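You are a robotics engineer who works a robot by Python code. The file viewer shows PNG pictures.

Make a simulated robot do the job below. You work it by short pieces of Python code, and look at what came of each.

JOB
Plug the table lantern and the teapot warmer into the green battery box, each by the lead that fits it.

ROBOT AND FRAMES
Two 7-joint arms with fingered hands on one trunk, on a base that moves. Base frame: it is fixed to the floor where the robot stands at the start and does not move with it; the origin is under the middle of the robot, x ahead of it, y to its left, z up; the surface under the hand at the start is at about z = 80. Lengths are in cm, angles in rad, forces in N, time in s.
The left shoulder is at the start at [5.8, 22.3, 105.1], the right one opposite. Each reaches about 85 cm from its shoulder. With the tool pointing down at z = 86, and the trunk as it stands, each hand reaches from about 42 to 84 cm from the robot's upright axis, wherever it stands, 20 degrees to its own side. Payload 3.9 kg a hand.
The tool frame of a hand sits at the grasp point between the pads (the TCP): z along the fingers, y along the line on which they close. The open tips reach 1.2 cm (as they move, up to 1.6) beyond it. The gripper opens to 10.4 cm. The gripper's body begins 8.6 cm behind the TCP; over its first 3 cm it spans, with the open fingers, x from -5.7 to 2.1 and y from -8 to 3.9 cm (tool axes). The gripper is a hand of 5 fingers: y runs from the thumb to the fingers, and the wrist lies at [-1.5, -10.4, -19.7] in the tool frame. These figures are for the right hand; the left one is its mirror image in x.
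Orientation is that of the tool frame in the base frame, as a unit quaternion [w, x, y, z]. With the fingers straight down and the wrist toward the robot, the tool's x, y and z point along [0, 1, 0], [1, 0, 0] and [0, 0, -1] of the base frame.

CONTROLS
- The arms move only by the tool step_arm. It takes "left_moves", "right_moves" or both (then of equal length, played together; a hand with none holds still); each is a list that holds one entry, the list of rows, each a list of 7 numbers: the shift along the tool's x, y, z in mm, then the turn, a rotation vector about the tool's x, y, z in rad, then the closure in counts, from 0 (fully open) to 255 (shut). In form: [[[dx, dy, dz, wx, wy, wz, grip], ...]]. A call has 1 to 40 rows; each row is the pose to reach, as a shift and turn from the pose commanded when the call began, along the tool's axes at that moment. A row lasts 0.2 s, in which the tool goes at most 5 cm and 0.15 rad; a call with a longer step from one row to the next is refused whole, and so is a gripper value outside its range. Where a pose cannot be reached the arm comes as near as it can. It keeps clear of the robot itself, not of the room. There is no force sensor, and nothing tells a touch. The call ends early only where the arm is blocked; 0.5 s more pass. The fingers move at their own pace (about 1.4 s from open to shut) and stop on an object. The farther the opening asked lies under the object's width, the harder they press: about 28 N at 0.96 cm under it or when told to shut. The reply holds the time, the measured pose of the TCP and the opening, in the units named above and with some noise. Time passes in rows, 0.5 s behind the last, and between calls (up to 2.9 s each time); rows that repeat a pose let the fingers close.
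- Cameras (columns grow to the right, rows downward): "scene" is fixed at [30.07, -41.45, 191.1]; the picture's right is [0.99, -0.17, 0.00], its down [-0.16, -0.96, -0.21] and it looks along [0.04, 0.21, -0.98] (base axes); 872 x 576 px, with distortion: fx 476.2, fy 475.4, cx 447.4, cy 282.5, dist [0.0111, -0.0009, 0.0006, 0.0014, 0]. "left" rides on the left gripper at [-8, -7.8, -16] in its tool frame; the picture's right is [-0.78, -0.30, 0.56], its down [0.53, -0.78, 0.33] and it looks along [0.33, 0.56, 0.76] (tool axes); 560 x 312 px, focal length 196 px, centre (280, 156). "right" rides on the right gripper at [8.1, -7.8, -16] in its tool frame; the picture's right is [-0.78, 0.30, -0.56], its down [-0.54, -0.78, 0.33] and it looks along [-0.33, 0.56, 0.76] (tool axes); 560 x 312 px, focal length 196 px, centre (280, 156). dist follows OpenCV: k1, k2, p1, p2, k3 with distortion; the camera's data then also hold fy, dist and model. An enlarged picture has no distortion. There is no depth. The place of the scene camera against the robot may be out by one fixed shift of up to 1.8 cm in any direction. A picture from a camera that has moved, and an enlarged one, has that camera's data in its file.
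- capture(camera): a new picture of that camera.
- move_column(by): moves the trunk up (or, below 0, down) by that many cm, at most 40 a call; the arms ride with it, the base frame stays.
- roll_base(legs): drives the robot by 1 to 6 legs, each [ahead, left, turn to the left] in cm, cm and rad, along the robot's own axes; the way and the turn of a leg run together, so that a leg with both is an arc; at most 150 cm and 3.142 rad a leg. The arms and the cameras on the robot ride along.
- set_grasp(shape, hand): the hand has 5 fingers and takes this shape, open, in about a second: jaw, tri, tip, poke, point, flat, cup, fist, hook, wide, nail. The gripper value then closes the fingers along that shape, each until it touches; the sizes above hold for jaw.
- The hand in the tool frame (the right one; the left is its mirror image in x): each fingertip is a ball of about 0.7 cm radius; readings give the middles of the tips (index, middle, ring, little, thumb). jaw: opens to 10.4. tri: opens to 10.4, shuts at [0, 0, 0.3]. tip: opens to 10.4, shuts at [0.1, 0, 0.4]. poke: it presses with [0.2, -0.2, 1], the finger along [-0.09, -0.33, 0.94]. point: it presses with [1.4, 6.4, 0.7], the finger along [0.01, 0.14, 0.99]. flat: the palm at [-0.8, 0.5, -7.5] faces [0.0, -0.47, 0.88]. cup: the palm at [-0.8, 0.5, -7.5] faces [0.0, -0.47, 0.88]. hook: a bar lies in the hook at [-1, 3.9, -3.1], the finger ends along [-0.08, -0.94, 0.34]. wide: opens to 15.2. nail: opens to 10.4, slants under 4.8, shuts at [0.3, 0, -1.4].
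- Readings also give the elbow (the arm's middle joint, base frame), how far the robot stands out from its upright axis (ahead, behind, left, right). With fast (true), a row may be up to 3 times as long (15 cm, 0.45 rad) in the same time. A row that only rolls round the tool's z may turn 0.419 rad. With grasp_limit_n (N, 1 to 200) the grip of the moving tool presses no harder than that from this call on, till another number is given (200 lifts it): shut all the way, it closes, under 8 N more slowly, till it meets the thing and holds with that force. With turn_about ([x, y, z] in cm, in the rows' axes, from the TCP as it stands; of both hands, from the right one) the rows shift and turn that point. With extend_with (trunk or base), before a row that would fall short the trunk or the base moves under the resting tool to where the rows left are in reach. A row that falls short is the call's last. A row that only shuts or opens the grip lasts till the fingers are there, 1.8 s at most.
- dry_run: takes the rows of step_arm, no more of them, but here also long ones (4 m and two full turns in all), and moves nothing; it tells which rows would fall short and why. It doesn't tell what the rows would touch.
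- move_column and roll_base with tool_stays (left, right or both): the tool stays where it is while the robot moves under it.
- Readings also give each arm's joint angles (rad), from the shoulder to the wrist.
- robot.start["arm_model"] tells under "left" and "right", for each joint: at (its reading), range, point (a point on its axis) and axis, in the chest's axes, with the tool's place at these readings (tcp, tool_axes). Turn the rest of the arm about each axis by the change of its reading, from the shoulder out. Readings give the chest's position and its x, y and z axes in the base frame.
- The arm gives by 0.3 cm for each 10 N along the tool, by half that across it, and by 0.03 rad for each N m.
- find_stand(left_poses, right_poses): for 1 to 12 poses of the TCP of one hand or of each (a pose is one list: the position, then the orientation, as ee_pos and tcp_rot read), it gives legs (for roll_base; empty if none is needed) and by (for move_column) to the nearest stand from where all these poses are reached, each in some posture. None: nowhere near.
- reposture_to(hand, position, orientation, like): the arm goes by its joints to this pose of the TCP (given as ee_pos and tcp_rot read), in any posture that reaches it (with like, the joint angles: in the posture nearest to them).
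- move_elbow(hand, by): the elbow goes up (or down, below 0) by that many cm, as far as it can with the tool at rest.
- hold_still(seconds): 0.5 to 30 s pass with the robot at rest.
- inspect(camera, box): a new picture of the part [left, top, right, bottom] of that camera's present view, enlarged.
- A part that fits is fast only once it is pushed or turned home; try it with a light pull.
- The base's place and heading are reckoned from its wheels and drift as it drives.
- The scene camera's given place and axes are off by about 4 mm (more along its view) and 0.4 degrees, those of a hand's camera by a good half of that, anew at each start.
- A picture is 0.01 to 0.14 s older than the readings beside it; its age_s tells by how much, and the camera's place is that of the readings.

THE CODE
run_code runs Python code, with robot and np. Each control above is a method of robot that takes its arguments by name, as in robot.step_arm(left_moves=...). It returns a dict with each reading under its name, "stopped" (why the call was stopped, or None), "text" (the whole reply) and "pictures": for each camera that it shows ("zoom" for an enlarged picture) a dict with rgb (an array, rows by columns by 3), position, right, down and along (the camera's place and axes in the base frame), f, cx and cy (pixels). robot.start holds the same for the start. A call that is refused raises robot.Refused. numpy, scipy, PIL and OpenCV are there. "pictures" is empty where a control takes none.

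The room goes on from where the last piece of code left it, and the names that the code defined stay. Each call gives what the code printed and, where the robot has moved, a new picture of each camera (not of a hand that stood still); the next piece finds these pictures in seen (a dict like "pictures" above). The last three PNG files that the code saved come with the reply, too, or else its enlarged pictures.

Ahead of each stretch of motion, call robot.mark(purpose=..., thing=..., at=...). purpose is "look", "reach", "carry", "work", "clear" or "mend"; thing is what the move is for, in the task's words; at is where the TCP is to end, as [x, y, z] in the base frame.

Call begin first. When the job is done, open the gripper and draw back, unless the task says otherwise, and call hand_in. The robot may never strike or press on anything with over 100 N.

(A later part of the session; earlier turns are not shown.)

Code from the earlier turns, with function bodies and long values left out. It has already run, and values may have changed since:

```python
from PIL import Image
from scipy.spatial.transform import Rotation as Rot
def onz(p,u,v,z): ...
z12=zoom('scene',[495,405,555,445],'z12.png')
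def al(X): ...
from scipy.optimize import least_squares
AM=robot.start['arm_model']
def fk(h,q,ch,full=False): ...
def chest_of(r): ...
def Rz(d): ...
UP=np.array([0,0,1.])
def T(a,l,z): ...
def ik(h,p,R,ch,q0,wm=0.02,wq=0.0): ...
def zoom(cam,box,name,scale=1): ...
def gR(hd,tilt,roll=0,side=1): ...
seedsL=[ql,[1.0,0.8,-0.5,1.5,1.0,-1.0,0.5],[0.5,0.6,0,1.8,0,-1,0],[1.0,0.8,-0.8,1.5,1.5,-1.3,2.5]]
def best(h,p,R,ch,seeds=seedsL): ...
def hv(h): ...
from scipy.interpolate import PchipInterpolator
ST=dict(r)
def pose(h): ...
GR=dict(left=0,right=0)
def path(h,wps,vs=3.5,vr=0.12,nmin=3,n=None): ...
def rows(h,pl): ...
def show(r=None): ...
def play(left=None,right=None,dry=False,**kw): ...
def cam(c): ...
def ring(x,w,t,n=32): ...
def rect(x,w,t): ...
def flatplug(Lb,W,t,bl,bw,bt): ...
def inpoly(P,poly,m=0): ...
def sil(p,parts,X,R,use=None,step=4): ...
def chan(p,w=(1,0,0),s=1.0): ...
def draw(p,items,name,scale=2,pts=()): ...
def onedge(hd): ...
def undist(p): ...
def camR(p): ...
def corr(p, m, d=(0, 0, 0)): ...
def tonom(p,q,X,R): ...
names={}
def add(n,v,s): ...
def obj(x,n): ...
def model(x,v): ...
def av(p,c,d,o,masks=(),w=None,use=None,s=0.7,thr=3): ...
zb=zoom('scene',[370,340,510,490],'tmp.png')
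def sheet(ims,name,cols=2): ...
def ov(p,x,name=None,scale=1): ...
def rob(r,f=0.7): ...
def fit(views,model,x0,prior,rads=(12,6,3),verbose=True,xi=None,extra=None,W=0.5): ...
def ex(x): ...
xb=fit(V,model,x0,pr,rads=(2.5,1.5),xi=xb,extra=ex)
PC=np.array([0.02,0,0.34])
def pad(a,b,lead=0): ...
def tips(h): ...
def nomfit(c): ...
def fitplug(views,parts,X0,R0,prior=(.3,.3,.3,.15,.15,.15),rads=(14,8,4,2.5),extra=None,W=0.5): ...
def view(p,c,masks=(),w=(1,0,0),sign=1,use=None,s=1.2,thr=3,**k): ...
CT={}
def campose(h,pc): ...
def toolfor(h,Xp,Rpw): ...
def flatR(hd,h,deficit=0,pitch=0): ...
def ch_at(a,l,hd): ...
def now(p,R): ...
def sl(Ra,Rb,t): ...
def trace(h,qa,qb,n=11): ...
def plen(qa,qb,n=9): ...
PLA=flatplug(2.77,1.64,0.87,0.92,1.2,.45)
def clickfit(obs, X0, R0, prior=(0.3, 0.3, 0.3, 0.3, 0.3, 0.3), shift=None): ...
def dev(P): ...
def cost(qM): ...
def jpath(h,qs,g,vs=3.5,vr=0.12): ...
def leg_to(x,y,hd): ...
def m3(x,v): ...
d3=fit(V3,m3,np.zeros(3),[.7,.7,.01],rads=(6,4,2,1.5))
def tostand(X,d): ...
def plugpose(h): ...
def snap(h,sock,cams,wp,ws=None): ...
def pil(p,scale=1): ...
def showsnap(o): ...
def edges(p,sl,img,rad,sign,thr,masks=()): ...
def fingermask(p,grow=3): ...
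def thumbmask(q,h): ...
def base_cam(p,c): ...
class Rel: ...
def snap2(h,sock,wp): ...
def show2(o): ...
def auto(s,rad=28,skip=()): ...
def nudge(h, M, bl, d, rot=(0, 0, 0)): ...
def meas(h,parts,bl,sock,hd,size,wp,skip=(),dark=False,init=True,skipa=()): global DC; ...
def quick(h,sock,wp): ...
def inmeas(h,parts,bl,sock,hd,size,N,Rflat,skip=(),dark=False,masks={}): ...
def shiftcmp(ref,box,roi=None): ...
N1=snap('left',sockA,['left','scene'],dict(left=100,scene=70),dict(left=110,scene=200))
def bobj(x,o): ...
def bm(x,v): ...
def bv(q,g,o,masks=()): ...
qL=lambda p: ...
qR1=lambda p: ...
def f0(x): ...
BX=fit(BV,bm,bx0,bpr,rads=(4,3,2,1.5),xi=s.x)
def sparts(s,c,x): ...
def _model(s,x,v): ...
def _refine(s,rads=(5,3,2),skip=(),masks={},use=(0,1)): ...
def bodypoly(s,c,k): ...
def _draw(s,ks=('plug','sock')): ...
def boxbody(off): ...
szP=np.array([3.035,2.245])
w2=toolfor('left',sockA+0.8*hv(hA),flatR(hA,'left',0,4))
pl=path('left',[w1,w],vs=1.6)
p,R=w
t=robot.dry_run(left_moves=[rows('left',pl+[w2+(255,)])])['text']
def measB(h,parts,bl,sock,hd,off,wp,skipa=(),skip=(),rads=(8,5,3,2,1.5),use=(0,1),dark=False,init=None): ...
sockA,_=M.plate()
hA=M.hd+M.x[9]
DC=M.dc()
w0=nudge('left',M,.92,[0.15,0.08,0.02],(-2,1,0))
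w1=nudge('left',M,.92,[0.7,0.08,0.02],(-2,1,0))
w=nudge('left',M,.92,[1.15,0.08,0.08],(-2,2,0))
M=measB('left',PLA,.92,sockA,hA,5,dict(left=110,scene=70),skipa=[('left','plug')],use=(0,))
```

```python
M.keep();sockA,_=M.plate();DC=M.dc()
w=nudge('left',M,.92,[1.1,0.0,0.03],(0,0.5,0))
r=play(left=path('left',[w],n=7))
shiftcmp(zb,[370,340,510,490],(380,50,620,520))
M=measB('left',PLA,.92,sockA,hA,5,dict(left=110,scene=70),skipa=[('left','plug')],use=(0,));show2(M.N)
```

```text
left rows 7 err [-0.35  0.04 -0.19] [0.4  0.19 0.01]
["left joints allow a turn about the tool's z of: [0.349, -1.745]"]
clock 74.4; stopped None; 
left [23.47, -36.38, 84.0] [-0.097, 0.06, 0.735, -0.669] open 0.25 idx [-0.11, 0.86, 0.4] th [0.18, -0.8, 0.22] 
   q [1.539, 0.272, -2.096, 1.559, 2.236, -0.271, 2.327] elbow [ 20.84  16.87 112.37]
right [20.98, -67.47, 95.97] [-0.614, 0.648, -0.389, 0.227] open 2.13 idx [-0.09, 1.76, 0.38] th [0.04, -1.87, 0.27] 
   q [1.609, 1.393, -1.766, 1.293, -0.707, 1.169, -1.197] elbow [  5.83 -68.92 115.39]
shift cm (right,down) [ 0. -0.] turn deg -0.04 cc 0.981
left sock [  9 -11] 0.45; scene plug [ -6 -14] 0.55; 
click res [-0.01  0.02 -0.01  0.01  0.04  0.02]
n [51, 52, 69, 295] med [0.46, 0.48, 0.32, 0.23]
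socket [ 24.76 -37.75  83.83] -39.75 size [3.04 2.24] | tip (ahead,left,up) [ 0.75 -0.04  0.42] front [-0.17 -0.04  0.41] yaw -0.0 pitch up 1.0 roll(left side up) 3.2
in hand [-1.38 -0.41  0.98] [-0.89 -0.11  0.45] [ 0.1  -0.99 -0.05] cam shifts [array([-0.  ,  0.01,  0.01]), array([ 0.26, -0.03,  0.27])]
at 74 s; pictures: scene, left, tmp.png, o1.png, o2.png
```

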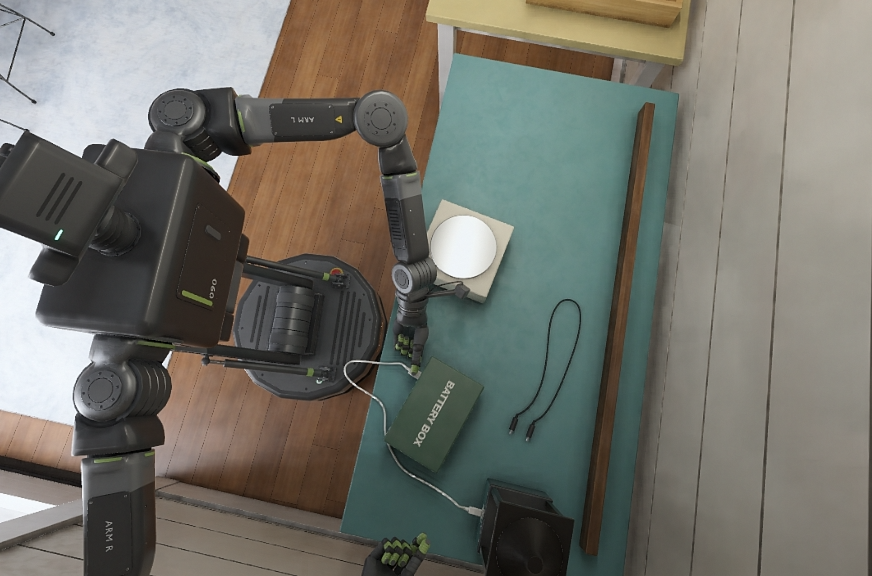

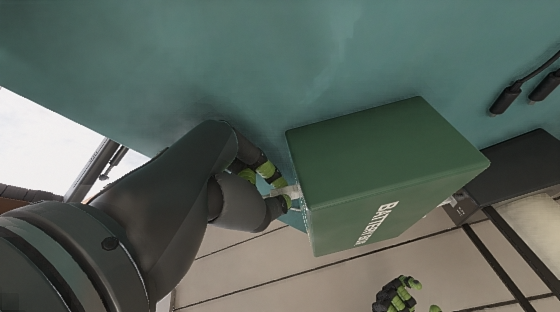

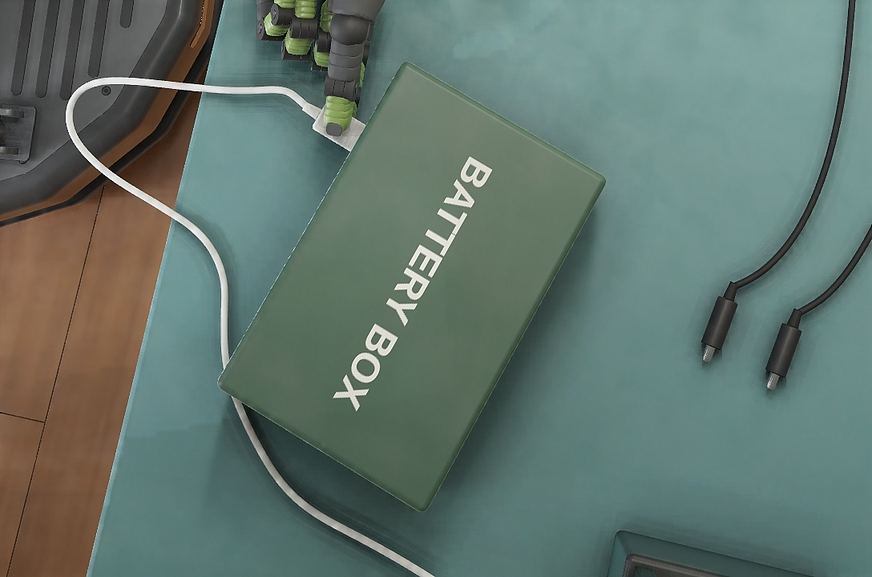

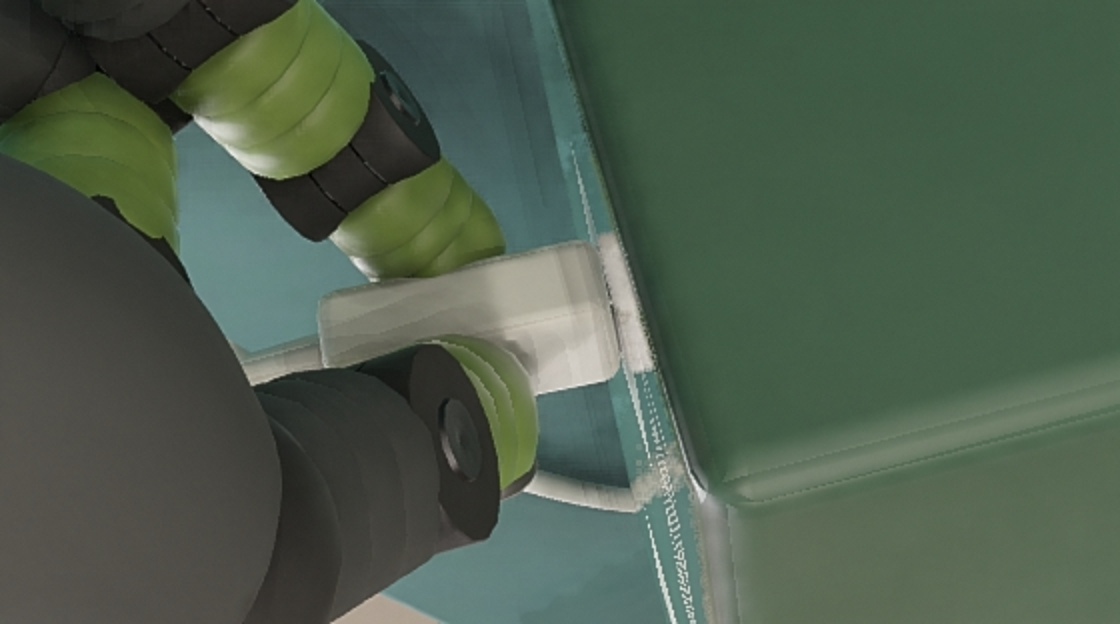

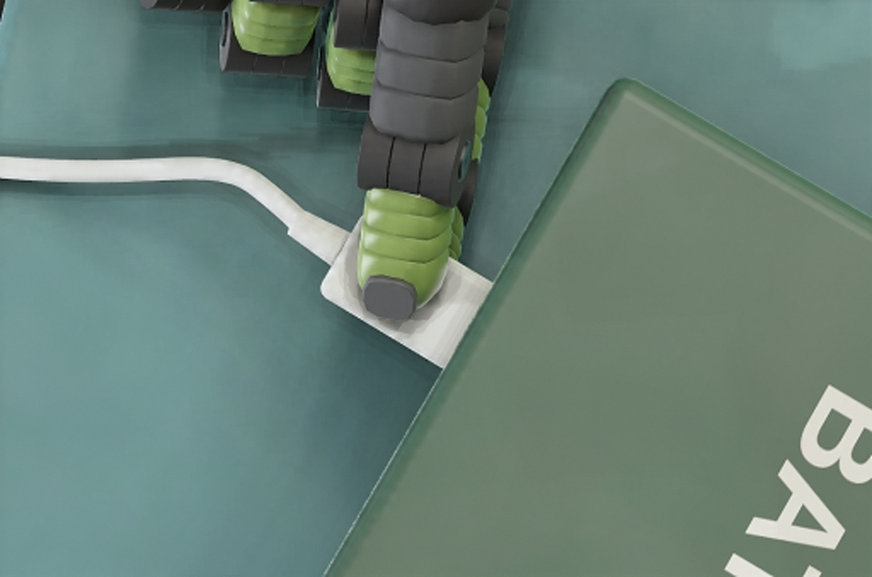

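```python
sockA=np.array([24.42,-37.85,84.05]);p,R=pose('left');Sr=Rz(hA)
robot.mark(purpose='work',thing='white lead, light pull at the battery box',at=list(p+Sr@[-0.4,0,0]))
r=play(left=[(p+Sr@[d,0,u],R,255) for d,u in[(0.2,0.02),(0.2,0.02),(-0.2,0),(-0.7,-0.05),(-1.1,-0.08),(-1.25,-0.08)]])
shiftcmp(zb,[370,340,510,490],(380,50,620,520))
quick('left',sockA,dict(left=110,scene=70))
```

```text
left rows 6 err [ 0.87 -0.62  0.28] [-0.43 -0.39  0.72]
["left joints allow a turn about the tool's z of: [0.349, -1.745]"]
clock 75.8; stopped None; 
left [23.38, -36.2, 84.2] [-0.09, 0.058, 0.733, -0.672] open 0.23 idx [-0.11, 0.86, 0.4] th [-0.17, -0.9, 0.22] 
   q [1.557, 0.278, -2.122, 1.592, 2.224, -0.225, 2.351] elbow [ 20.95  16.96 112.83]
right [21.21, -67.52, 95.89] [-0.614, 0.648, -0.391, 0.227] open 2.13 idx [-0.09, 1.76, 0.38] th [0.04, -1.87, 0.27] 
   q [1.611, 1.393, -1.766, 1.299, -0.709, 1.168, -1.192] elbow [  5.97 -68.7  115.32]
shift cm (right,down) [0.06 0.07] turn deg 0.24 cc 0.981
at 76 s; pictures: scene, tmp.png, o1.png, o2.png
```

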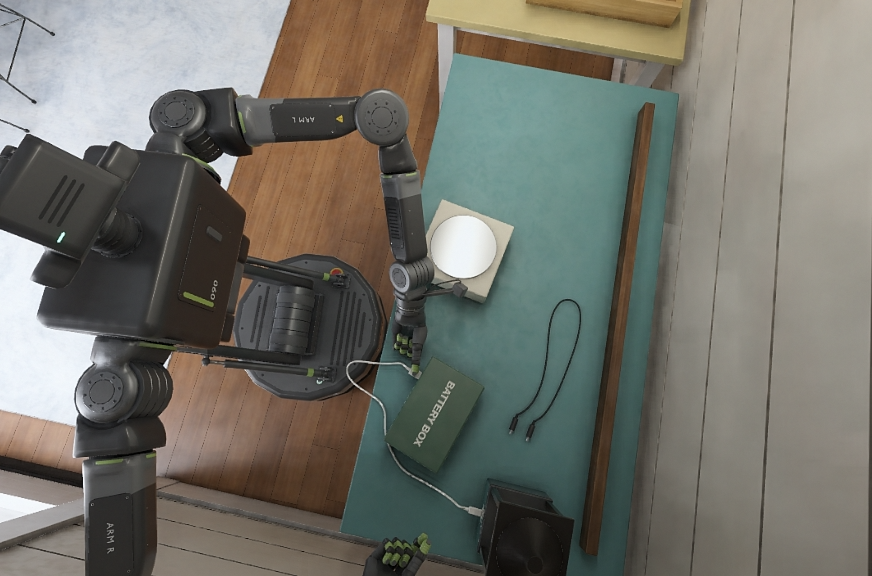

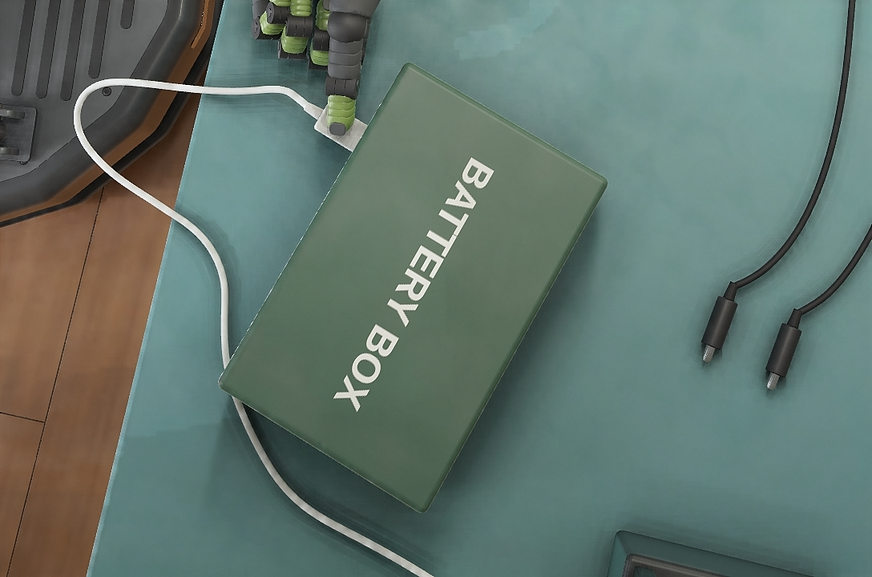

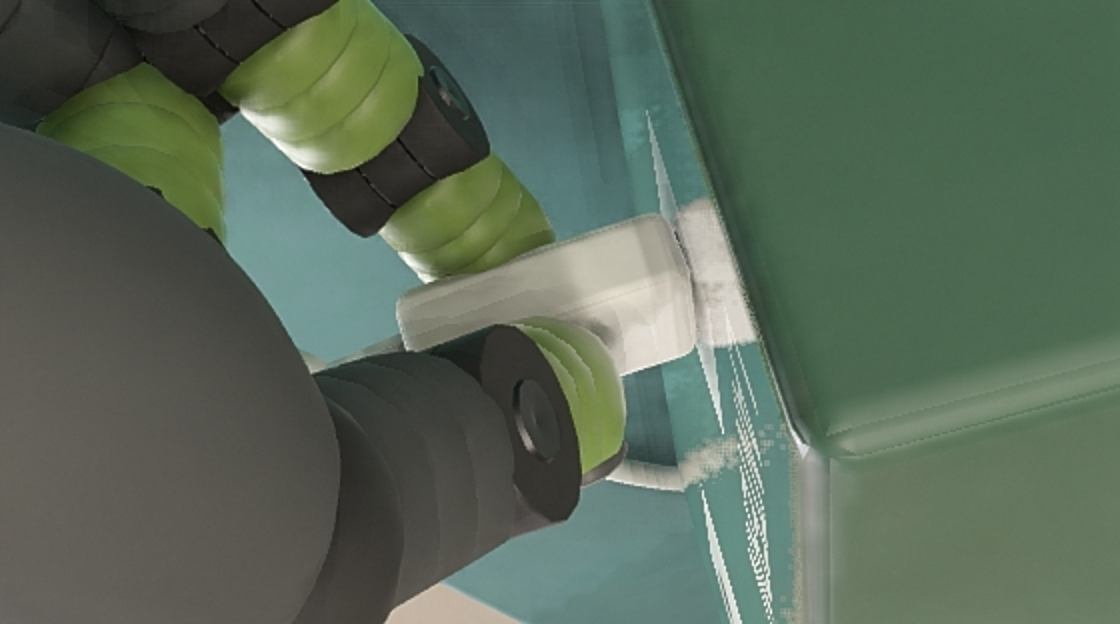

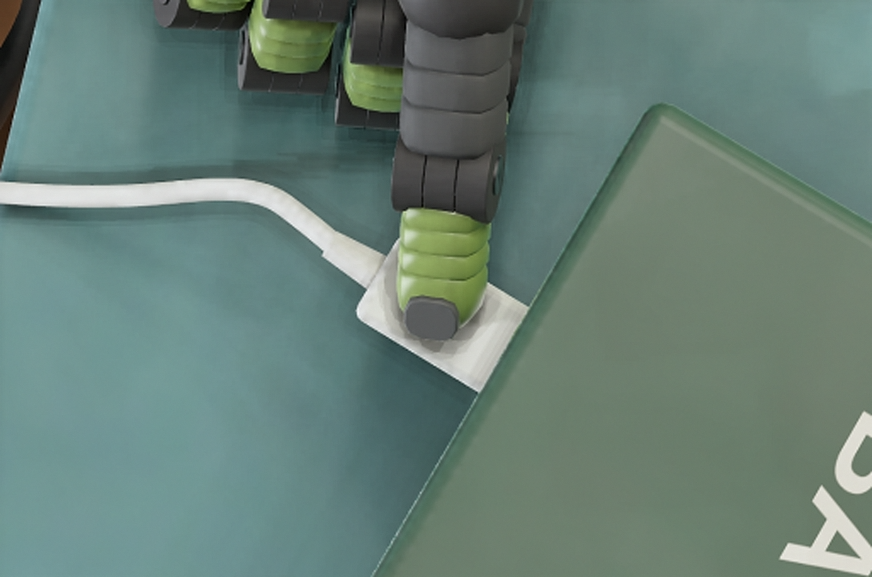

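```python
ch=chest_of(ST);chn=ch;bx,by,bh=ST['robot x, y, heading'];print(al(ch[0]),np.degrees(bh))
qs=base_cam(z12,'scene')
B1=onz(qs,243,360,80.65);B1r=onz(qs,305,188,80.65);B2=onz(qs,484,463,80.65);B2r=onz(qs,546,289,80.65)
for a,b in((B1,B1r),(B2,B2r)): print(a,np.linalg.norm(a-b),np.degrees(np.arctan2(*(a-b)[1::-1])),al(a))
sockW=bobj(BX,'W')[1]+0.1*hv(hA+90);g=xb[names['warm']];sockT=tostand(np.array([g[0],g[1],84.05])-9*hv(g[2]),d3);hT=g[2]+0.17;print(sockW,sockT,al(sockW),al(sockT))
sd=[[1.0,0.3,-0.3,0.9,-0.6,-1.4,0.3],[1.4,0.3,-1.4,1.2,0.5,-1.3,0.5],[0.3,1.4,-0.7,2.2,0,-0.8,0.4],[0.5,1.5,-0.7,1.5,-0.4,0.6,0.5]]
for st in[(-10,-16,-15.6),(-14,-10,-12),(-16,-4,-10),(-14,-4,-18)]:
  print(st)
  for tilt in(45,38):
    for n,(p_,R_) in dict(p1=(B1-1.8*hv(-120)+[0,0,.5],gR(-120,tilt)),p2=(B2-1.8*hv(-120)+[0,0,.5],gR(-120,tilt)),box=(sockW-5*hv(hA),gR(hA,tilt)),warm=(sockT-5*hv(hT),gR(hT,tilt))).items():
        q,e,P,mg=best('right',p_,R_,ch_at(*st),sd);print('  ',tilt,n,q,round(e,2),'mg',round(mg,2),'elbow',al(P[3]).round(),'wrist',al(P[5]).round())
```

```text
[-11.23 -16.55 116.07] -15.584452027558394
[ 42.21 -52.61  80.65] 2.752422774734794 -121.73807058168428 [ 58.44 -33.68  80.65]
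[ 45.56 -54.72  80.65] 2.77163564396238 -121.94886886478956 [ 62.32 -34.43  80.65]
[ 18.06 -45.6   84.07] [30.86 -6.45 84.05] [ 33.39 -35.93  84.07] [31.09  5.2  84.05]
(-10, -16, -15.6)
   45 p1 [ 1.23 -0.04 -1.29  0.43  0.14 -1.36  0.68] 0.04 mg 0.36 elbow [ 25. -32. 104.] wrist [ 50. -18.  96.]
   45 p2 [ 1.28 -0.14 -1.26  0.14  0.14 -1.12  0.64] 2.52 mg 0.11 elbow [ 25. -29. 106.] wrist [ 52. -20.  97.]
   45 box [ 0.22  1.21 -0.85  2.46  0.   -0.83  0.06] 0.02 mg 0.05 elbow [  1. -68. 103.] wrist [ 13. -40.  99.]
   45 warm [ 0.78 -0.09 -1.44  1.75 -0.12 -1.39  0.05] 0.01 mg 0.31 elbow [ 16. -31.  92.] wrist [12. -2. 99.]
   38 p1 [ 1.23  0.08 -1.32  0.63  0.26 -1.38  0.75] 0.01 mg 0.48 elbow [ 25. -36. 104.] wrist [ 50. -19.  98.]
   38 p2 [ 1.29 -0.12 -1.01  0.16 -0.   -1.1   0.62] 1.31 mg 0.12 elbow [ 25. -30. 106.] wrist [ 53. -21.  98.]
   38 box [ 0.3   1.24 -0.84  2.44  0.25 -0.82  0.01] 0.02 mg 0.07 elbow [  2. -68. 104.] wrist [ 15. -41. 101.]
   38 warm [ 0.93 -0.07 -1.5   1.75  0.11 -1.37  0.2 ] 0.01 mg 0.33 elbow [ 19. -31.  95.] wrist [ 13.  -2. 101.]
(-14, -10, -12)
   45 p1 [ 1.24  0.06 -1.14  0.29  0.06 -1.19  0.6 ] 0.12 mg 0.25 elbow [ 23. -27. 105.] wrist [ 50. -18.  96.]
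   45 p2 [ 1.29  0.03 -1.2   0.14  0.12 -1.01  0.58] 3.37 mg 0.1 elbow [ 23. -26. 106.] wrist [ 51. -20.  97.]
   45 box [ 0.23  1.51 -0.87  2.35 -0.11 -0.56  0.38] 0.01 mg 0.17 elbow [ -1. -64. 112.] wrist [ 13. -40.  99.]
   45 warm [ 0.74  0.14 -1.31  1.92 -0.08 -1.36 -0.03] 0.01 mg 0.54 elbow [ 13. -31.  91.] wrist [12. -2. 99.]
   38 p1 [ 1.22  0.19 -1.17  0.52  0.19 -1.25  0.63] 0.01 mg 0.49 elbow [ 23. -31. 104.] wrist [ 50. -19.  98.]
   38 p2 [ 1.3   0.05 -1.16  0.14  0.21 -0.98  0.57] 2.34 mg 0.11 elbow [ 23. -26. 106.] wrist [ 52. -21.  98.]
   38 box [ 0.26  1.52 -0.83  2.32  0.24 -0.5   0.19] 0.01 mg 0.19 elbow [ -0. -64. 113.] wrist [ 15. -41. 101.]
   38 warm [ 0.92  0.18 -1.41  1.91  0.14 -1.34  0.15] 0.0 mg 0.58 elbow [ 18. -32.  95.] wrist [ 13.  -2. 101.]
(-16, -4, -10)
   45 p1 [ 1.23  0.18 -1.02  0.27 -0.   -1.1   0.53] 0.13 mg 0.24 elbow [ 22. -24. 105.] wrist [ 50. -18.  96.]
   45 p2 [ 1.29  0.16 -1.28  0.14  0.24 -0.92  0.54] 3.63 mg 0.1 elbow [ 22. -23. 106.] wrist [ 51. -19.  97.]
   45 box [ 0.25  1.71 -0.98  2.23 -0.53 -0.36  0.9 ] 0.01 mg 0.28 elbow [ -2. -58. 119.] wrist [ 13. -40.  99.]
   45 warm [ 0.61  0.32 -1.14  2.07 -0.06 -1.31 -0.15] 0.0 mg 0.45 elbow [ 10. -30.  89.] wrist [12. -2. 99.]
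   38 p1 [ 1.21  0.29 -1.04  0.48  0.14 -1.15  0.54] 0.02 mg 0.45 elbow [ 21. -27. 104.] wrist [ 50. -19.  98.]
   38 p2 [ 1.31  0.18 -1.23  0.14  0.32 -0.89  0.51] 2.77 mg 0.1 elbow [ 22. -23. 106.] wrist [ 51. -21.  98.]
   38 box [ 0.29  1.72 -0.94  2.2  -0.08 -0.23  0.58] 0.01 mg 0.32 elbow [ -2. -58. 119.] wrist [ 15. -41. 101.]
   38 warm [ 0.83  0.39 -1.29  2.06  0.16 -1.3   0.07] 0.0 mg 0.46 elbow [ 15. -32.  94.] wrist [ 13.  -2. 101.]
(-14, -4, -18)
   45 p1 [ 1.28 -0.   -1.16  0.16  0.08 -1.02  0.54] 1.1 mg 0.12 elbow [ 21. -22. 106.] wrist [ 49. -18.  96.]
   45 p2 [ 1.29  0.02 -1.23  0.13  0.14 -0.9   0.54] 4.78 mg 0.1 elbow [ 21. -23. 106.] wrist [ 50. -20.  97.]
   45 box [ 0.26  1.52 -0.83  2.21  0.09 -0.33  0.17] 0.01 mg 0.3 elbow [ -6. -59. 113.] wrist [ 13. -40.  99.]
   45 warm [ 0.68  0.23 -1.27  2.02 -0.04 -1.29 -0.14] 0.0 mg 0.49 elbow [ 10. -31.  90.] wrist [12. -2. 99.]
   38 p1 [ 1.28  0.05 -1.11  0.23  0.15 -1.02  0.52] 0.23 mg 0.2 elbow [ 21. -24. 106.] wrist [ 50. -20.  98.]
   38 p2 [ 1.31  0.04 -1.23  0.14  0.27 -0.87  0.52] 3.91 mg 0.1 elbow [ 21. -24. 106.] wrist [ 50. -21.  98.]
   38 box [ 0.29  1.51 -0.79  2.18  0.66 -0.33 -0.28] 0.01 mg 0.33 elbow [ -6. -59. 113.] wrist [ 15. -41. 101.]
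   38 warm [ 0.86  0.27 -1.37  2.01  0.17 -1.28  0.03] 0.0 mg 0.5 elbow [ 14. -32.  94.] wrist [ 13.  -2. 101.]
at 76 s; pictures: none, as the robot has not moved
```

```python
def seg(a,b,r,n=4): return [(np.array(a)+(np.array(b)-np.array(a))*t,r) for t in np.linspace(0,1,n)]
HS=seg((8.1,-7.8,-16),(8.6,-8.6,-17.2),2.5,2)+seg((2,-8,-17),(8,-8.5,-17),1.0)+seg((-1.5,-6.8,-15),(-1.5,-10.4,-19.7),4.6,3)+[(np.array([-1.5,-10.4,-19.7]),5.5)]
for x_ in(1.0,-1.6,-4.4): HS+=seg((x_,2.6,-7.8),(x_,-4.5,-12),1.5)
HS+=seg((0.6,-4.2,-9.5),(0.3,-4.0,-6),1.9,3)+seg((0.2,-3.6,-5),(0,-2.9,-2.1),1.1,3)+seg((1.3,2.8,-7),(0.3,2.5,-1.8),0.95)
for x_,z_ in((-1,-3.6),(-3,-4.2),(-4.8,-5.2)): HS+=seg((x_,2.4,-7),(x_,1.3,z_),1.0,3)+[(np.array([x_*.9,-0.9,z_+.2]),1.0)]
HP=np.array([a for a,b in HS]);HRad=np.array([b for a,b in HS])
OBS=dict(box=(np.array([26.3,-45.95,84.1]),Rz(-39.8),np.array([6.5,10,4])),warm=(np.array([38.5,-11.25,84.4]),Rz(-31.9),np.array([9,9,4.4])),
 lant=(np.array([38.7,-69.9,96]),Rz(-22),np.array([6.6,6.6,16])),table=(T(57,-6,78),Rz(-21.3),np.array([30,56,2.1])),rail=(T(79,-2,82),Rz(-21.3),np.array([1.6,53,2.5])),wall=(T(0,-96,100),Rz(-21.3),np.array([200,10,200])))
def clear(h,p,R,arm=None):
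    P=p+(HP*[1 if h=='right' else -1,1,1])@R.T;rad=HRad
    if arm is not None:
        ex_=[arm[5]+(arm[3]-arm[5])*t for t in np.linspace(.2,1,5)];P=np.vstack([P,ex_]);rad=np.r_[rad,[5,5,5.5,6,7.5]]
    o={}
    for n,(c,Ro,hh) in OBS.items():
        d=np.abs((P-c)@Ro)-hh;o[n]=float((np.linalg.norm(np.maximum(d,0),axis=1)+np.minimum(d.max(1),0)-rad).min())
    return o,P,rad
def check(h,pl,other=None,step=3):
    ch=chest_of(ST);q=np.array(ST[h+'_joint angles']);mn={};mo=99
    for k,(p_,R_,g) in enumerate(pl):
        q,e,Pa,mg=ik(h,p_,R_,ch,q,wq=0.03);o,P,rad=clear(h,p_,R_,Pa)
        for n in o:
            if o[n]<mn.get(n,(99,0))[0]: mn[n]=(round(o[n],1),k)
        if other:
            oh='left' if h=='right' else 'right';_,P2,r2=clear(oh,*other[min(k,len(other)-1)][:2]);mo=min(mo,(np.linalg.norm(P[:,None]-P2,axis=2)-rad[:,None]-r2).min())
        if k%step==0 or k==len(pl)-1: print('  ',k,al(p_).round(),q,round(e,1),'elbow',al(Pa[3]).round())
    print(h,mn,'other hand',round(mo,1))
hB=-121.8;RB=gR(hB,40);g1=np.array([42.21,-52.61,80.92])-1.75*hv(hB);t1=g1-RB@PC
pR,RR=pose('right');qS=np.array(ST['right_joint angles']);ch=chest_of(ST)
qE,e,P,mg=ik('right',t1+[0,0,7],RB,ch,[1.3,0.15,-1.3,0.8,0.2,-1.45,0.7],wq=0.02);print(qE,e,np.degrees(Rot.from_matrix(RB@RR.T).as_rotvec()))
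qV=(qS+qE)/2+[0.1,0,0,0.45,0,0,0]
GR['right']=200;plR=jpath('right',[qS,qV,qE],195);print(len(plR));check('right',plR)
print(clear('right',t1,RB)[0])
```

```text
[ 1.32  0.11 -1.28  0.74  0.27 -1.55  0.68] 0.006906085300286564 [-96.72  26.56 123.22]
35
   0 [ 45. -55.  96.] [ 1.57  1.38 -1.72  1.3  -0.71  1.15 -1.18] 0.0 elbow [  6. -69. 115.]
   3 [ 50. -48. 100.] [ 1.51  1.28 -1.6   1.36 -0.67  0.95 -1.01] 0.0 elbow [  9. -68. 114.]
   6 [ 56. -40. 105.] [ 1.48  1.15 -1.51  1.42 -0.63  0.69 -0.78] 0.0 elbow [ 13. -66. 114.]
   9 [ 60. -33. 110.] [ 1.49  1.   -1.48  1.45 -0.59  0.37 -0.5 ] 0.0 elbow [ 17. -63. 113.]
   12 [ 63. -29. 114.] [ 1.55  0.86 -1.53  1.46 -0.48  0.06 -0.27] 0.0 elbow [ 20. -59. 114.]
   15 [ 65. -25. 115.] [ 1.58  0.73 -1.55  1.46 -0.27 -0.23 -0.15] 0.0 elbow [ 23. -56. 115.]
   18 [ 66. -24. 114.] [ 1.52  0.61 -1.45  1.42 -0.12 -0.48 -0.06] 0.0 elbow [ 24. -52. 113.]
   21 [ 68. -25. 111.] [ 1.45  0.49 -1.34  1.33 -0.04 -0.72  0.04] 0.0 elbow [ 26. -49. 111.]
   24 [ 68. -27. 106.] [ 1.38  0.38 -1.25  1.2  -0.01 -0.94  0.16] 0.0 elbow [ 26. -45. 109.]
   27 [ 67. -29. 100.] [ 1.33  0.27 -1.18  1.06  0.01 -1.15  0.31] 0.0 elbow [ 26. -42. 107.]
   30 [ 64. -31.  94.] [ 1.29  0.17 -1.13  0.89  0.05 -1.35  0.46] 0.0 elbow [ 26. -39. 106.]
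   33 [ 59. -32.  88.] [ 1.26  0.09 -1.11  0.73  0.09 -1.54  0.6 ] 0.0 elbow [ 26. -36. 105.]
   34 [ 59. -32.  88.] [ 1.26  0.08 -1.11  0.72  0.11 -1.55  0.61] 0.0 elbow [ 26. -36. 105.]
right {'box': (4.9, 34), 'warm': (8.6, 34), 'lant': (0.0, 7), 'table': (8.0, 34), 'rail': (14.3, 31), 'wall': (9.5, 0)} other hand 99
{'box': 2.745552741314161, 'warm': 6.173889823080287, 'lant': 11.119694413140438, 'table': 1.3293545775623954, 'rail': 13.633160492678485, 'wall': 52.67125647947183}
at 76 s; pictures: none, as the robot has not moved
```

```python
import inspect as _i
show()
print(OBS)
```

```text
clock 75.8; stopped None; 
left [23.38, -36.2, 84.2] [-0.09, 0.058, 0.733, -0.672] open 0.23 idx [-0.11, 0.86, 0.4] th [-0.17, -0.9, 0.22] 
   q [1.557, 0.278, -2.122, 1.592, 2.224, -0.225, 2.351] elbow [ 20.95  16.96 112.83]
right [21.21, -67.52, 95.89] [-0.614, 0.648, -0.391, 0.227] open 2.13 idx [-0.09, 1.76, 0.38] th [0.04, -1.87, 0.27] 
   q [1.611, 1.393, -1.766, 1.299, -0.709, 1.168, -1.192] elbow [  5.97 -68.7  115.32]
{'box': (array([ 26.3 , -45.95,  84.1 ]), array([[ 0.77,  0.64,  0.  ],
       [-0.64,  0.77, -0.  ],
       [-0.  ,  0.  ,  1.  ]]), array([ 6.5, 10. ,  4. ])), 'warm': (array([ 38.5 , -11.25,  84.4 ]), array([[ 0.85,  0.53,  0.  ],
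       [-0.53,  0.85, -0.  ],
       [-0.  ,  0.  ,  1.  ]]), array([9. , 9. , 4.4])), 'lant': (array([ 38.7, -69.9,  96. ]), array([[ 0.93,  0.37,  0.  ],
       [-0.37,  0.93, -0.  ],
       [-0.  ,  0.  ,  1.  ]]), array([ 6.6,  6.6, 16. ])), 'table': (array([ 50.93, -26.3 ,  78.  ]), array([[ 0.93,  0.36,  0.  ],
       [-0.36,  0.93, -0.  ],
       [-0.  ,  0.  ,  1.  ]]), array([30. , 56. ,  2.1])), 'rail': (array([ 72.88, -30.56,  82.  ]), array([[ 0.93,  0.36,  0.  ],
       [-0.36,  0.93, -0.  ],
       [-0.  ,  0.  ,  1.  ]]), array([ 1.6, 53. ,  2.5])), 'wall': (array([-34.87, -89.44, 100.  ]), array([[ 0.93,  0.36,  0.  ],
       [-0.36,  0.93, -0.  ],
       [-0.  ,  0.  ,  1.  ]]), array([200,  10, 200]))}
at 76 s; pictures: none, as the robot has not moved
```

```python
ps=cam('scene');Image.fromarray(ps['rgb']).resize((1744,1152),Image.BICUBIC).save('s.png')
pl_=cam('left');Image.fromarray(pl_['rgb']).resize((1120,624),Image.BICUBIC).save('l.png')
pr_=cam('right');Image.fromarray(pr_['rgb']).resize((1120,624),Image.BICUBIC).save('r.png')
for n in ['sockA','sockW','sockT','B1','B2','g1']: print(n,globals()[n],al(np.r_[globals()[n],80][:3]))
print(t1,RB,qS,qV,qE)
print(AM['right']['rg'],AM['left']['rg'])
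```

```text
sockA [ 24.42 -37.85  84.05] [ 36.5  -26.39  84.05]
sockW [ 18.06 -45.6   84.07] [ 33.39 -35.93  84.07]
sockT [30.86 -6.45 84.05] [31.09  5.2  84.05]
B1 [ 42.21 -52.61  80.65] [ 58.44 -33.68  80.65]
B2 [ 45.56 -54.72  80.65] [ 62.32 -34.43  80.65]
g1 [ 43.13 -51.12  80.92] [ 58.76 -31.96  80.92]
[ 43.24 -50.95  81.19] [[ 0.4   0.85 -0.34]
 [ 0.65 -0.53 -0.55]
 [-0.64  0.   -0.77]] [ 1.61  1.39 -1.77  1.3  -0.71  1.17 -1.19] [ 1.57  0.75 -1.52  1.47 -0.22 -0.19 -0.26] [ 1.32  0.11 -1.28  0.74  0.27 -1.55  0.68]
[[-1.15  2.97]
 [-0.4   2.57]
 [-2.57  2.57]
 [ 0.03  2.51]
 [-2.86  2.86]
 [-2.01  2.01]
 [-3.    3.  ]] [[-1.15  2.97]
 [-0.4   2.57]
 [-2.57  2.57]
 [ 0.03  2.51]
 [-2.86  2.86]
 [-2.01  2.01]
 [-3.    3.  ]]
at 76 s; pictures: s.png, l.png, r.png
```

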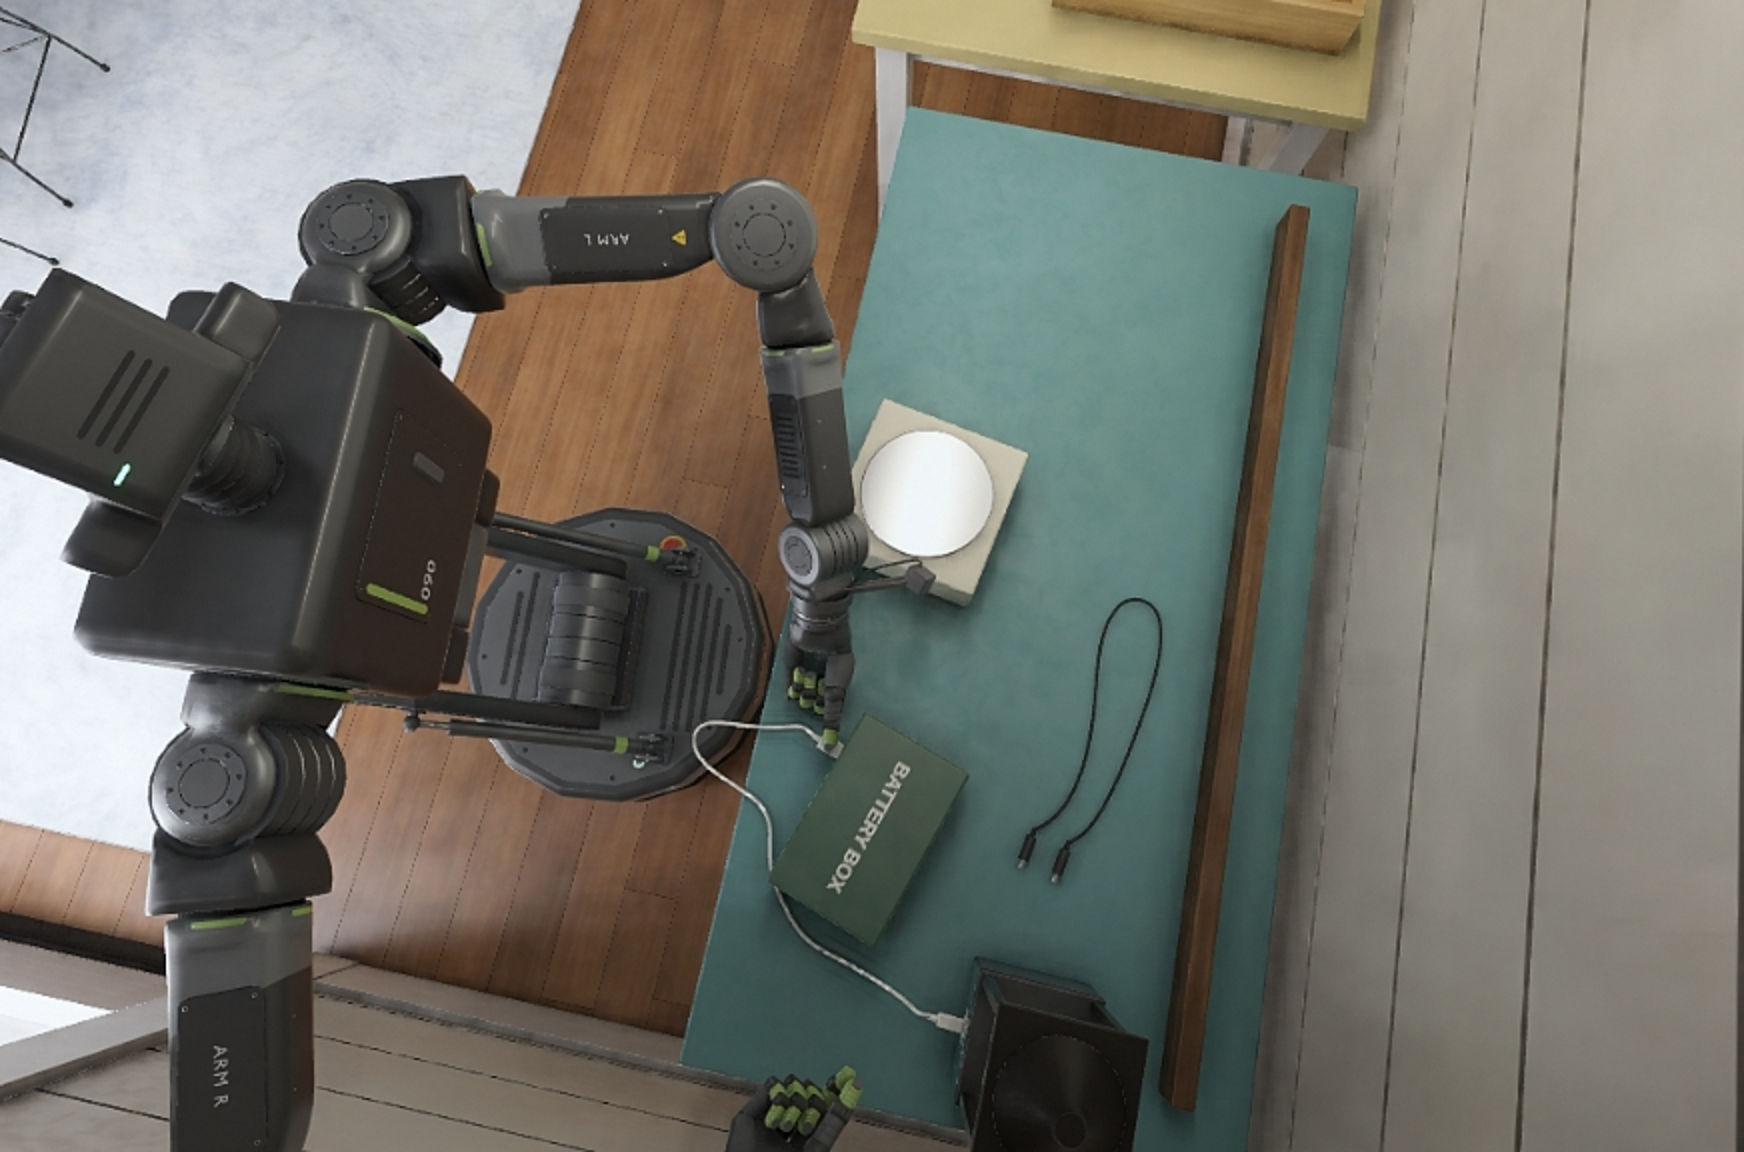

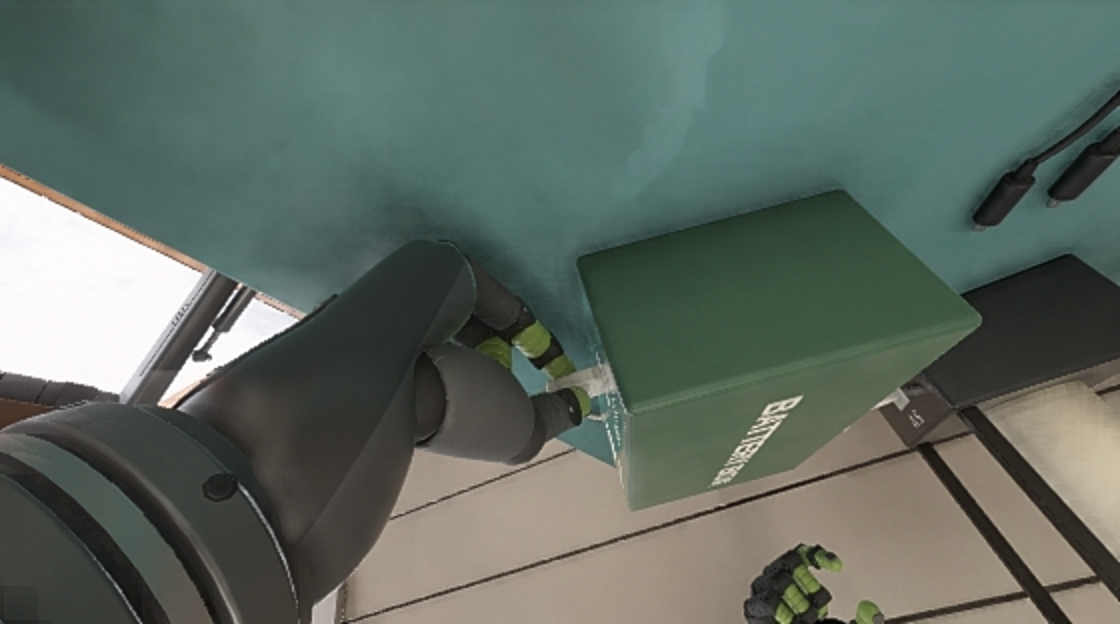

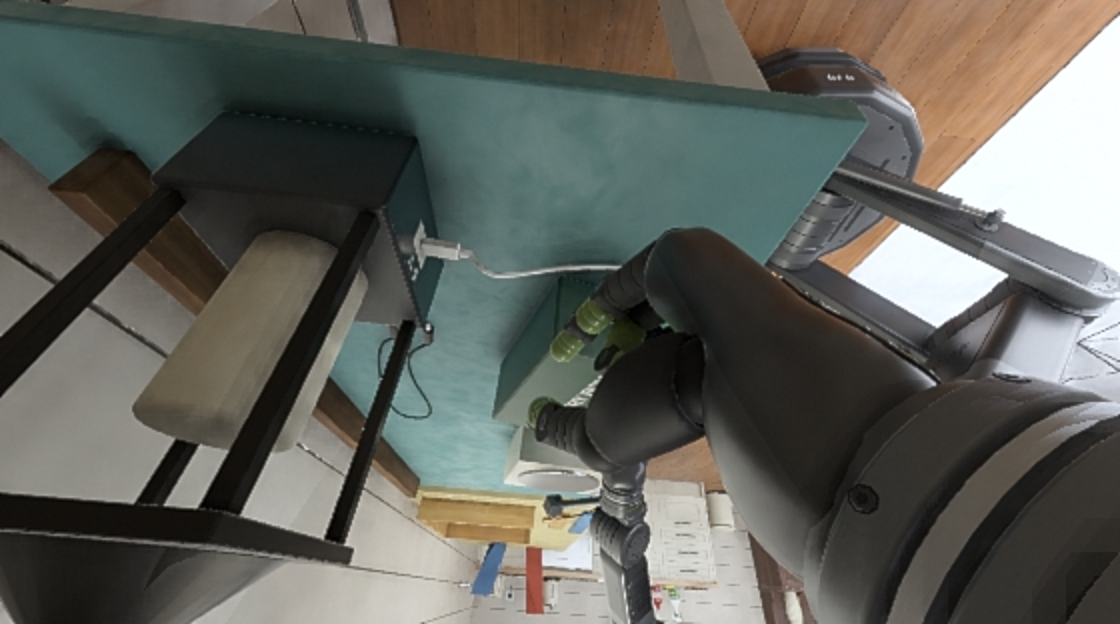

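```python
ch=chest_of(ST)
from scipy.optimize import minimize
def optpath(h,qS,qE,want,other=None,nv=2,N=24,init=None,wl=1.0):
    qS=np.array(qS,float);qE=np.array(qE,float);rg=AM[h]['rg']
    x0=np.array([qS+(qE-qS)*(i+1)/(nv+1) for i in range(nv)]).ravel() if init is None else np.array(init).ravel()
    ts=np.linspace(0,nv+1,N)
    if other is not None: _,P2,r2=clear('left' if h=='right' else 'right',*other)
    def f(x):
        qs=np.vstack([qS,x.reshape(nv,7),qE]);Q=PchipInterpolator(np.arange(nv+2),qs)(ts);res=[];prev=None
        for k,q in enumerate(Q):
            p,R,P,Ax=fk(h,q,ch,True);o,Ph,rad=clear(h,p,R,P);u=min(k,N-1-k)/4
            for n,w in want.items(): res.append(2*max(0,w*min(1,0.3+u)-o[n]))
            if other is not None: res.append(2*max(0,4-(np.linalg.norm(Ph[:,None]-P2,axis=2)-rad[:,None]-r2).min()))
            if prev: res+=list((p-prev[0])/3.5*wl)+list(Rot.from_matrix(R@prev[1].T).as_rotvec()/0.2)+list((q-prev[2])/0.25)
            prev=(p,R,q)
        return np.array(res)
    s=least_squares(f,x0,bounds=(np.tile(rg[:,0]+.1,nv),np.tile(rg[:,1]-.1,nv)),max_nfev=25)
    return np.vstack([qS,s.x.reshape(nv,7),qE])
qS=np.array(ST['right_joint angles'])
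print(al(fk('right',qE,ch)[0]),al(t1))
qs=optpath('right',qS,qE,{'lant':6,'box':4,'table':4,'wall':5})
print(qs)
plR=jpath('right',qs,195);print(len(plR));check('right',plR)
# later poses
def toolB(Xfront,hd,tilt=40,side=1,back=1.75,up=0.27):
    R=gR(hd,tilt,0,side);return Xfront-Rz(hd)@[back,0,0]+up*UP-R@np.array([0.02,0,0.34]),R
for nm,X,hd in(('W',sockW,hA),('T',sockT,hT)):
    for d in(5,2,0):
        for h,side in(('right',1),('left',1),('left',-1)):
            p,R=toolB(X-Rz(hd)@[d,0,0],hd,side=side)
            sd=[qE,[1.0,0.8,-1.3,2.0,0,-1,0],[0.5,0.8,-1,2.2,-1,-0.5,1],[1.5,0.3,-2,2,2,-.5,2]]+list(seedsL)
            q,e,P,mg=best(h,p,R,ch,sd);print(nm,d,h,side,q,round(e,1),round(mg,2),{k:round(v,1) for k,v in clear(h,p,R,P)[0].items() if v<4})
```

```text
[ 58.79 -31.76  88.19] [ 58.79 -31.76  81.19]
[[ 1.61  1.39 -1.77  1.3  -0.71  1.17 -1.19]
 [ 1.47  1.14 -1.71  1.72 -0.31  0.15 -0.39]
 [ 1.38  0.63 -1.53  1.47  0.13 -0.89  0.08]
 [ 1.32  0.11 -1.28  0.74  0.27 -1.55  0.68]]
33
   0 [ 45. -54.  96.] [ 1.57  1.39 -1.73  1.31 -0.7   1.14 -1.17] 0.0 elbow [  6. -69. 115.]
   3 [ 47. -45.  97.] [ 1.45  1.33 -1.63  1.51 -0.62  0.86 -0.87] 0.0 elbow [  8. -68. 114.]
   6 [ 50. -38.  98.] [ 1.37  1.25 -1.57  1.65 -0.55  0.54 -0.57] 0.0 elbow [ 10. -67. 113.]
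   9 [ 53. -34.  99.] [ 1.37  1.16 -1.59  1.71 -0.51  0.24 -0.29] 0.0 elbow [ 12. -66. 112.]
   12 [ 56. -33.  99.] [ 1.45  1.04 -1.69  1.7  -0.36 -0.08 -0.11] 0.0 elbow [ 16. -63. 112.]
   15 [ 60. -33.  99.] [ 1.45  0.9  -1.68  1.64 -0.12 -0.38 -0.07] 0.0 elbow [ 19. -60. 112.]
   18 [ 62. -32.  98.] [ 1.39  0.75 -1.57  1.55  0.05 -0.68 -0.02] 0.0 elbow [ 22. -56. 110.]
   21 [ 63. -31.  96.] [ 1.33  0.58 -1.45  1.43  0.13 -0.95  0.09] 0.0 elbow [ 24. -52. 108.]
   24 [ 63. -31.  94.] [ 1.3   0.42 -1.34  1.26  0.15 -1.18  0.23] 0.0 elbow [ 25. -47. 106.]
   27 [ 62. -31.  92.] [ 1.29  0.28 -1.27  1.05  0.17 -1.36  0.4 ] 0.0 elbow [ 26. -42. 106.]
   30 [ 60. -32.  89.] [ 1.29  0.14 -1.22  0.81  0.19 -1.5   0.58] 0.0 elbow [ 26. -38. 106.]
   32 [ 59. -32.  88.] [ 1.3   0.1  -1.22  0.72  0.21 -1.55  0.65] 0.0 elbow [ 26. -36. 106.]
right {'box': (3.6, 15), 'warm': (8.5, 30), 'lant': (5.8, 12), 'table': (8.0, 32), 'rail': (14.6, 28), 'wall': (9.5, 0)} other hand 99
W 5 right 1 [ 0.18  1.22 -0.77  2.49  0.16 -0.84  0.01] 0.7 0.02 {}
W 5 left 1 [ 0.53 -0.38 -1.42  1.48 -0.54 -1.99  2.51] 4.1 0.02 {}
W 5 left -1 [ 0.94  0.08 -1.43  1.82  0.59 -0.92 -0.54] 0.0 0.48 {}
W 2 right 1 [ 0.31  1.24 -0.83  2.43  0.24 -0.81  0.  ] 0.0 0.08 {'box': 3.7}
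W 2 left 1 [ 0.79 -0.38 -1.52  1.4  -0.17 -1.99  2.72] 4.4 0.02 {'box': 4.0}
W 2 left -1 [ 0.99  0.05 -1.43  1.7   0.67 -0.86 -0.59] 0.0 0.45 {'box': 3.7}
W 0 right 1 [ 0.34  1.23 -0.81  2.38  0.31 -0.77 -0.06] 0.0 0.14 {'box': 1.8}
W 0 left 1 [ 0.91 -0.38 -1.57  1.37 -0.01 -1.96  2.8 ] 5.0 0.02 {'box': 2.0}
W 0 left -1 [ 1.03  0.02 -1.43  1.62  0.73 -0.82 -0.63] 0.0 0.42 {'box': 1.8}
T 5 right 1 [ 0.86 -0.1  -1.49  1.78  0.01 -1.44  0.16] 0.0 0.3 {}
T 5 left 1 [-0.21  0.05 -0.43  2.41 -0.78 -1.53  1.71] 0.0 0.1 {}
T 5 left -1 [ 0.22  1.23 -0.58  2.22  1.53 -0.65 -1.55] 0.0 0.29 {}
T 2 right 1 [ 0.94 -0.06 -1.49  1.75  0.08 -1.38  0.18] 0.0 0.34 {'warm': 3.5}
T 2 left 1 [-0.11  0.03 -0.43  2.33 -0.76 -1.55  1.71] 0.0 0.18 {'warm': 4.0}
T 2 left -1 [ 0.32  1.12 -0.6   2.14  1.5  -0.75 -1.53] 0.0 0.37 {'warm': 3.5}
T 0 right 1 [ 0.97 -0.04 -1.49  1.73  0.12 -1.33  0.18] 0.0 0.36 {'warm': 1.6}
T 0 left 1 [-0.04  0.02 -0.43  2.27 -0.75 -1.57  1.71] 0.0 0.24 {'warm': 2.0}
T 0 left -1 [ 0.4   1.06 -0.64  2.09  1.49 -0.79 -1.53] 0.0 0.43 {'warm': 1.6}
at 76 s; pictures: none, as the robot has not moved
```

```python
def toolB(Xfront,hd,tilt=40,side=1,back=1.75,up=0.27,roll=0):
    R0=gR(hd,tilt,0,side);R=gR(hd,tilt,roll,side);Q=R@R0.T
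    return Xfront+Q@(-Rz(hd)@[back,0,0]+up*UP)-R@np.array([0.02,0,0.34]),R
for roll in(-40,-30,-20,0,20):
    for d,dz in((4,5),(3,0),(0,0)):
        p,R=toolB(sockW-Rz(hA)@[d,0,0]+dz*UP,hA,roll=roll)
        q,e,P,mg=ik('right',p,R,ch,[0.3,1.2,-.8,2.3,.2,-.8,0]);print(roll,d,dz,q,round(e,1),round(mg,2),'wrist',al(P[5]).round(),'elbow',al(P[3]).round(),{k:round(v,1) for k,v in clear('right',p,R,P)[0].items() if v<5})
pL,RL=pose('left');print(al(pL),al(pL+RL@[-8,-7.8,-16]),[al(RL[:,i]) for i in range(3)])
```

```text
-40 4 5 [-0.65  0.9   0.09  2.35 -0.77  0.07  0.96] 0.0 0.16 wrist [ 11. -48.  95.] elbow [-14. -65.  99.] {}
-40 3 0 [-0.22  1.31 -0.65  2.19  1.37  0.52 -1.07] 0.0 0.33 wrist [ 12. -48.  90.] elbow [ -3. -69. 106.] {'box': 4.0, 'table': 2.7}
-40 0 0 [-0.27  1.23 -0.47  2.12  1.21  0.38 -0.89] 0.0 0.4 wrist [ 15. -49.  90.] elbow [ -4. -69. 104.] {'box': 1.1, 'table': 2.7}
-30 4 5 [ 0.15  1.54 -0.94  2.44 -1.13 -0.51  1.54] 0.0 0.08 wrist [ 11. -47.  98.] elbow [ -0. -71. 113.] {}
-30 3 0 [-0.22  1.34 -0.59  2.28 -1.29 -0.38  1.56] 0.0 0.23 wrist [ 12. -47.  93.] elbow [ -2. -70. 107.] {'box': 4.2, 'table': 3.3}
-30 0 0 [-0.37  1.14 -0.25  2.21 -0.96 -0.11  1.19] 0.0 0.3 wrist [ 15. -48.  93.] elbow [ -6. -68. 102.] {'box': 1.5, 'table': 3.3}
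-20 4 5 [ 0.19  1.52 -0.87  2.49 -0.54 -0.47  0.95] 0.4 0.02 wrist [ 12. -45. 101.] elbow [  0. -70. 113.] {}
-20 3 0 [ 0.15  1.4  -0.92  2.36 -0.69 -0.44  0.98] 0.0 0.15 wrist [ 13. -45.  96.] elbow [  0. -70. 109.] {'box': 4.4, 'table': 3.9}
-20 0 0 [ 0.19  1.38 -0.86  2.29 -0.58 -0.36  0.93] 0.0 0.23 wrist [ 16. -46.  96.] elbow [  1. -70. 108.] {'box': 1.6, 'table': 3.9}
0 4 5 [ 0.22  1.24 -0.55  2.49  0.56 -0.87 -0.19] 3.1 0.02 wrist [ 16. -42. 105.] elbow [  2. -68. 105.] {}
0 3 0 [ 0.29  1.24 -0.84  2.46  0.2  -0.83  0.03] 0.0 0.05 wrist [ 14. -41. 101.] elbow [  2. -68. 105.] {'box': 4.7, 'table': 4.7}
0 0 0 [ 0.34  1.23 -0.81  2.38  0.31 -0.77 -0.06] 0.0 0.14 wrist [ 17. -42. 101.] elbow [  3. -68. 104.] {'box': 1.8, 'table': 4.7}
20 4 5 [ 1.13  1.06 -1.38  2.49  0.63 -1.4  -0.04] 1.9 0.02 wrist [ 17. -34. 108.] elbow [ 14. -64. 108.] {}
20 3 0 [ 0.83  1.06 -1.28  2.45  0.39 -1.32 -0.09] 0.0 0.06 wrist [ 16. -35. 103.] elbow [ 11. -64. 104.] {'box': 4.4, 'table': 3.8}
20 0 0 [ 0.85  1.07 -1.24  2.37  0.46 -1.25 -0.16] 0.0 0.15 wrist [ 19. -36. 103.] elbow [ 11. -65. 104.] {'box': 1.6, 'table': 3.8}
[ 34.93 -25.23  84.2 ] [40.8  -8.74 92.83] [array([-0.99, -0.16,  0.05]), array([-0.07,  0.07, -1.  ]), array([ 0.16, -0.98, -0.08])]
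at 76 s; pictures: none, as the robot has not moved
```

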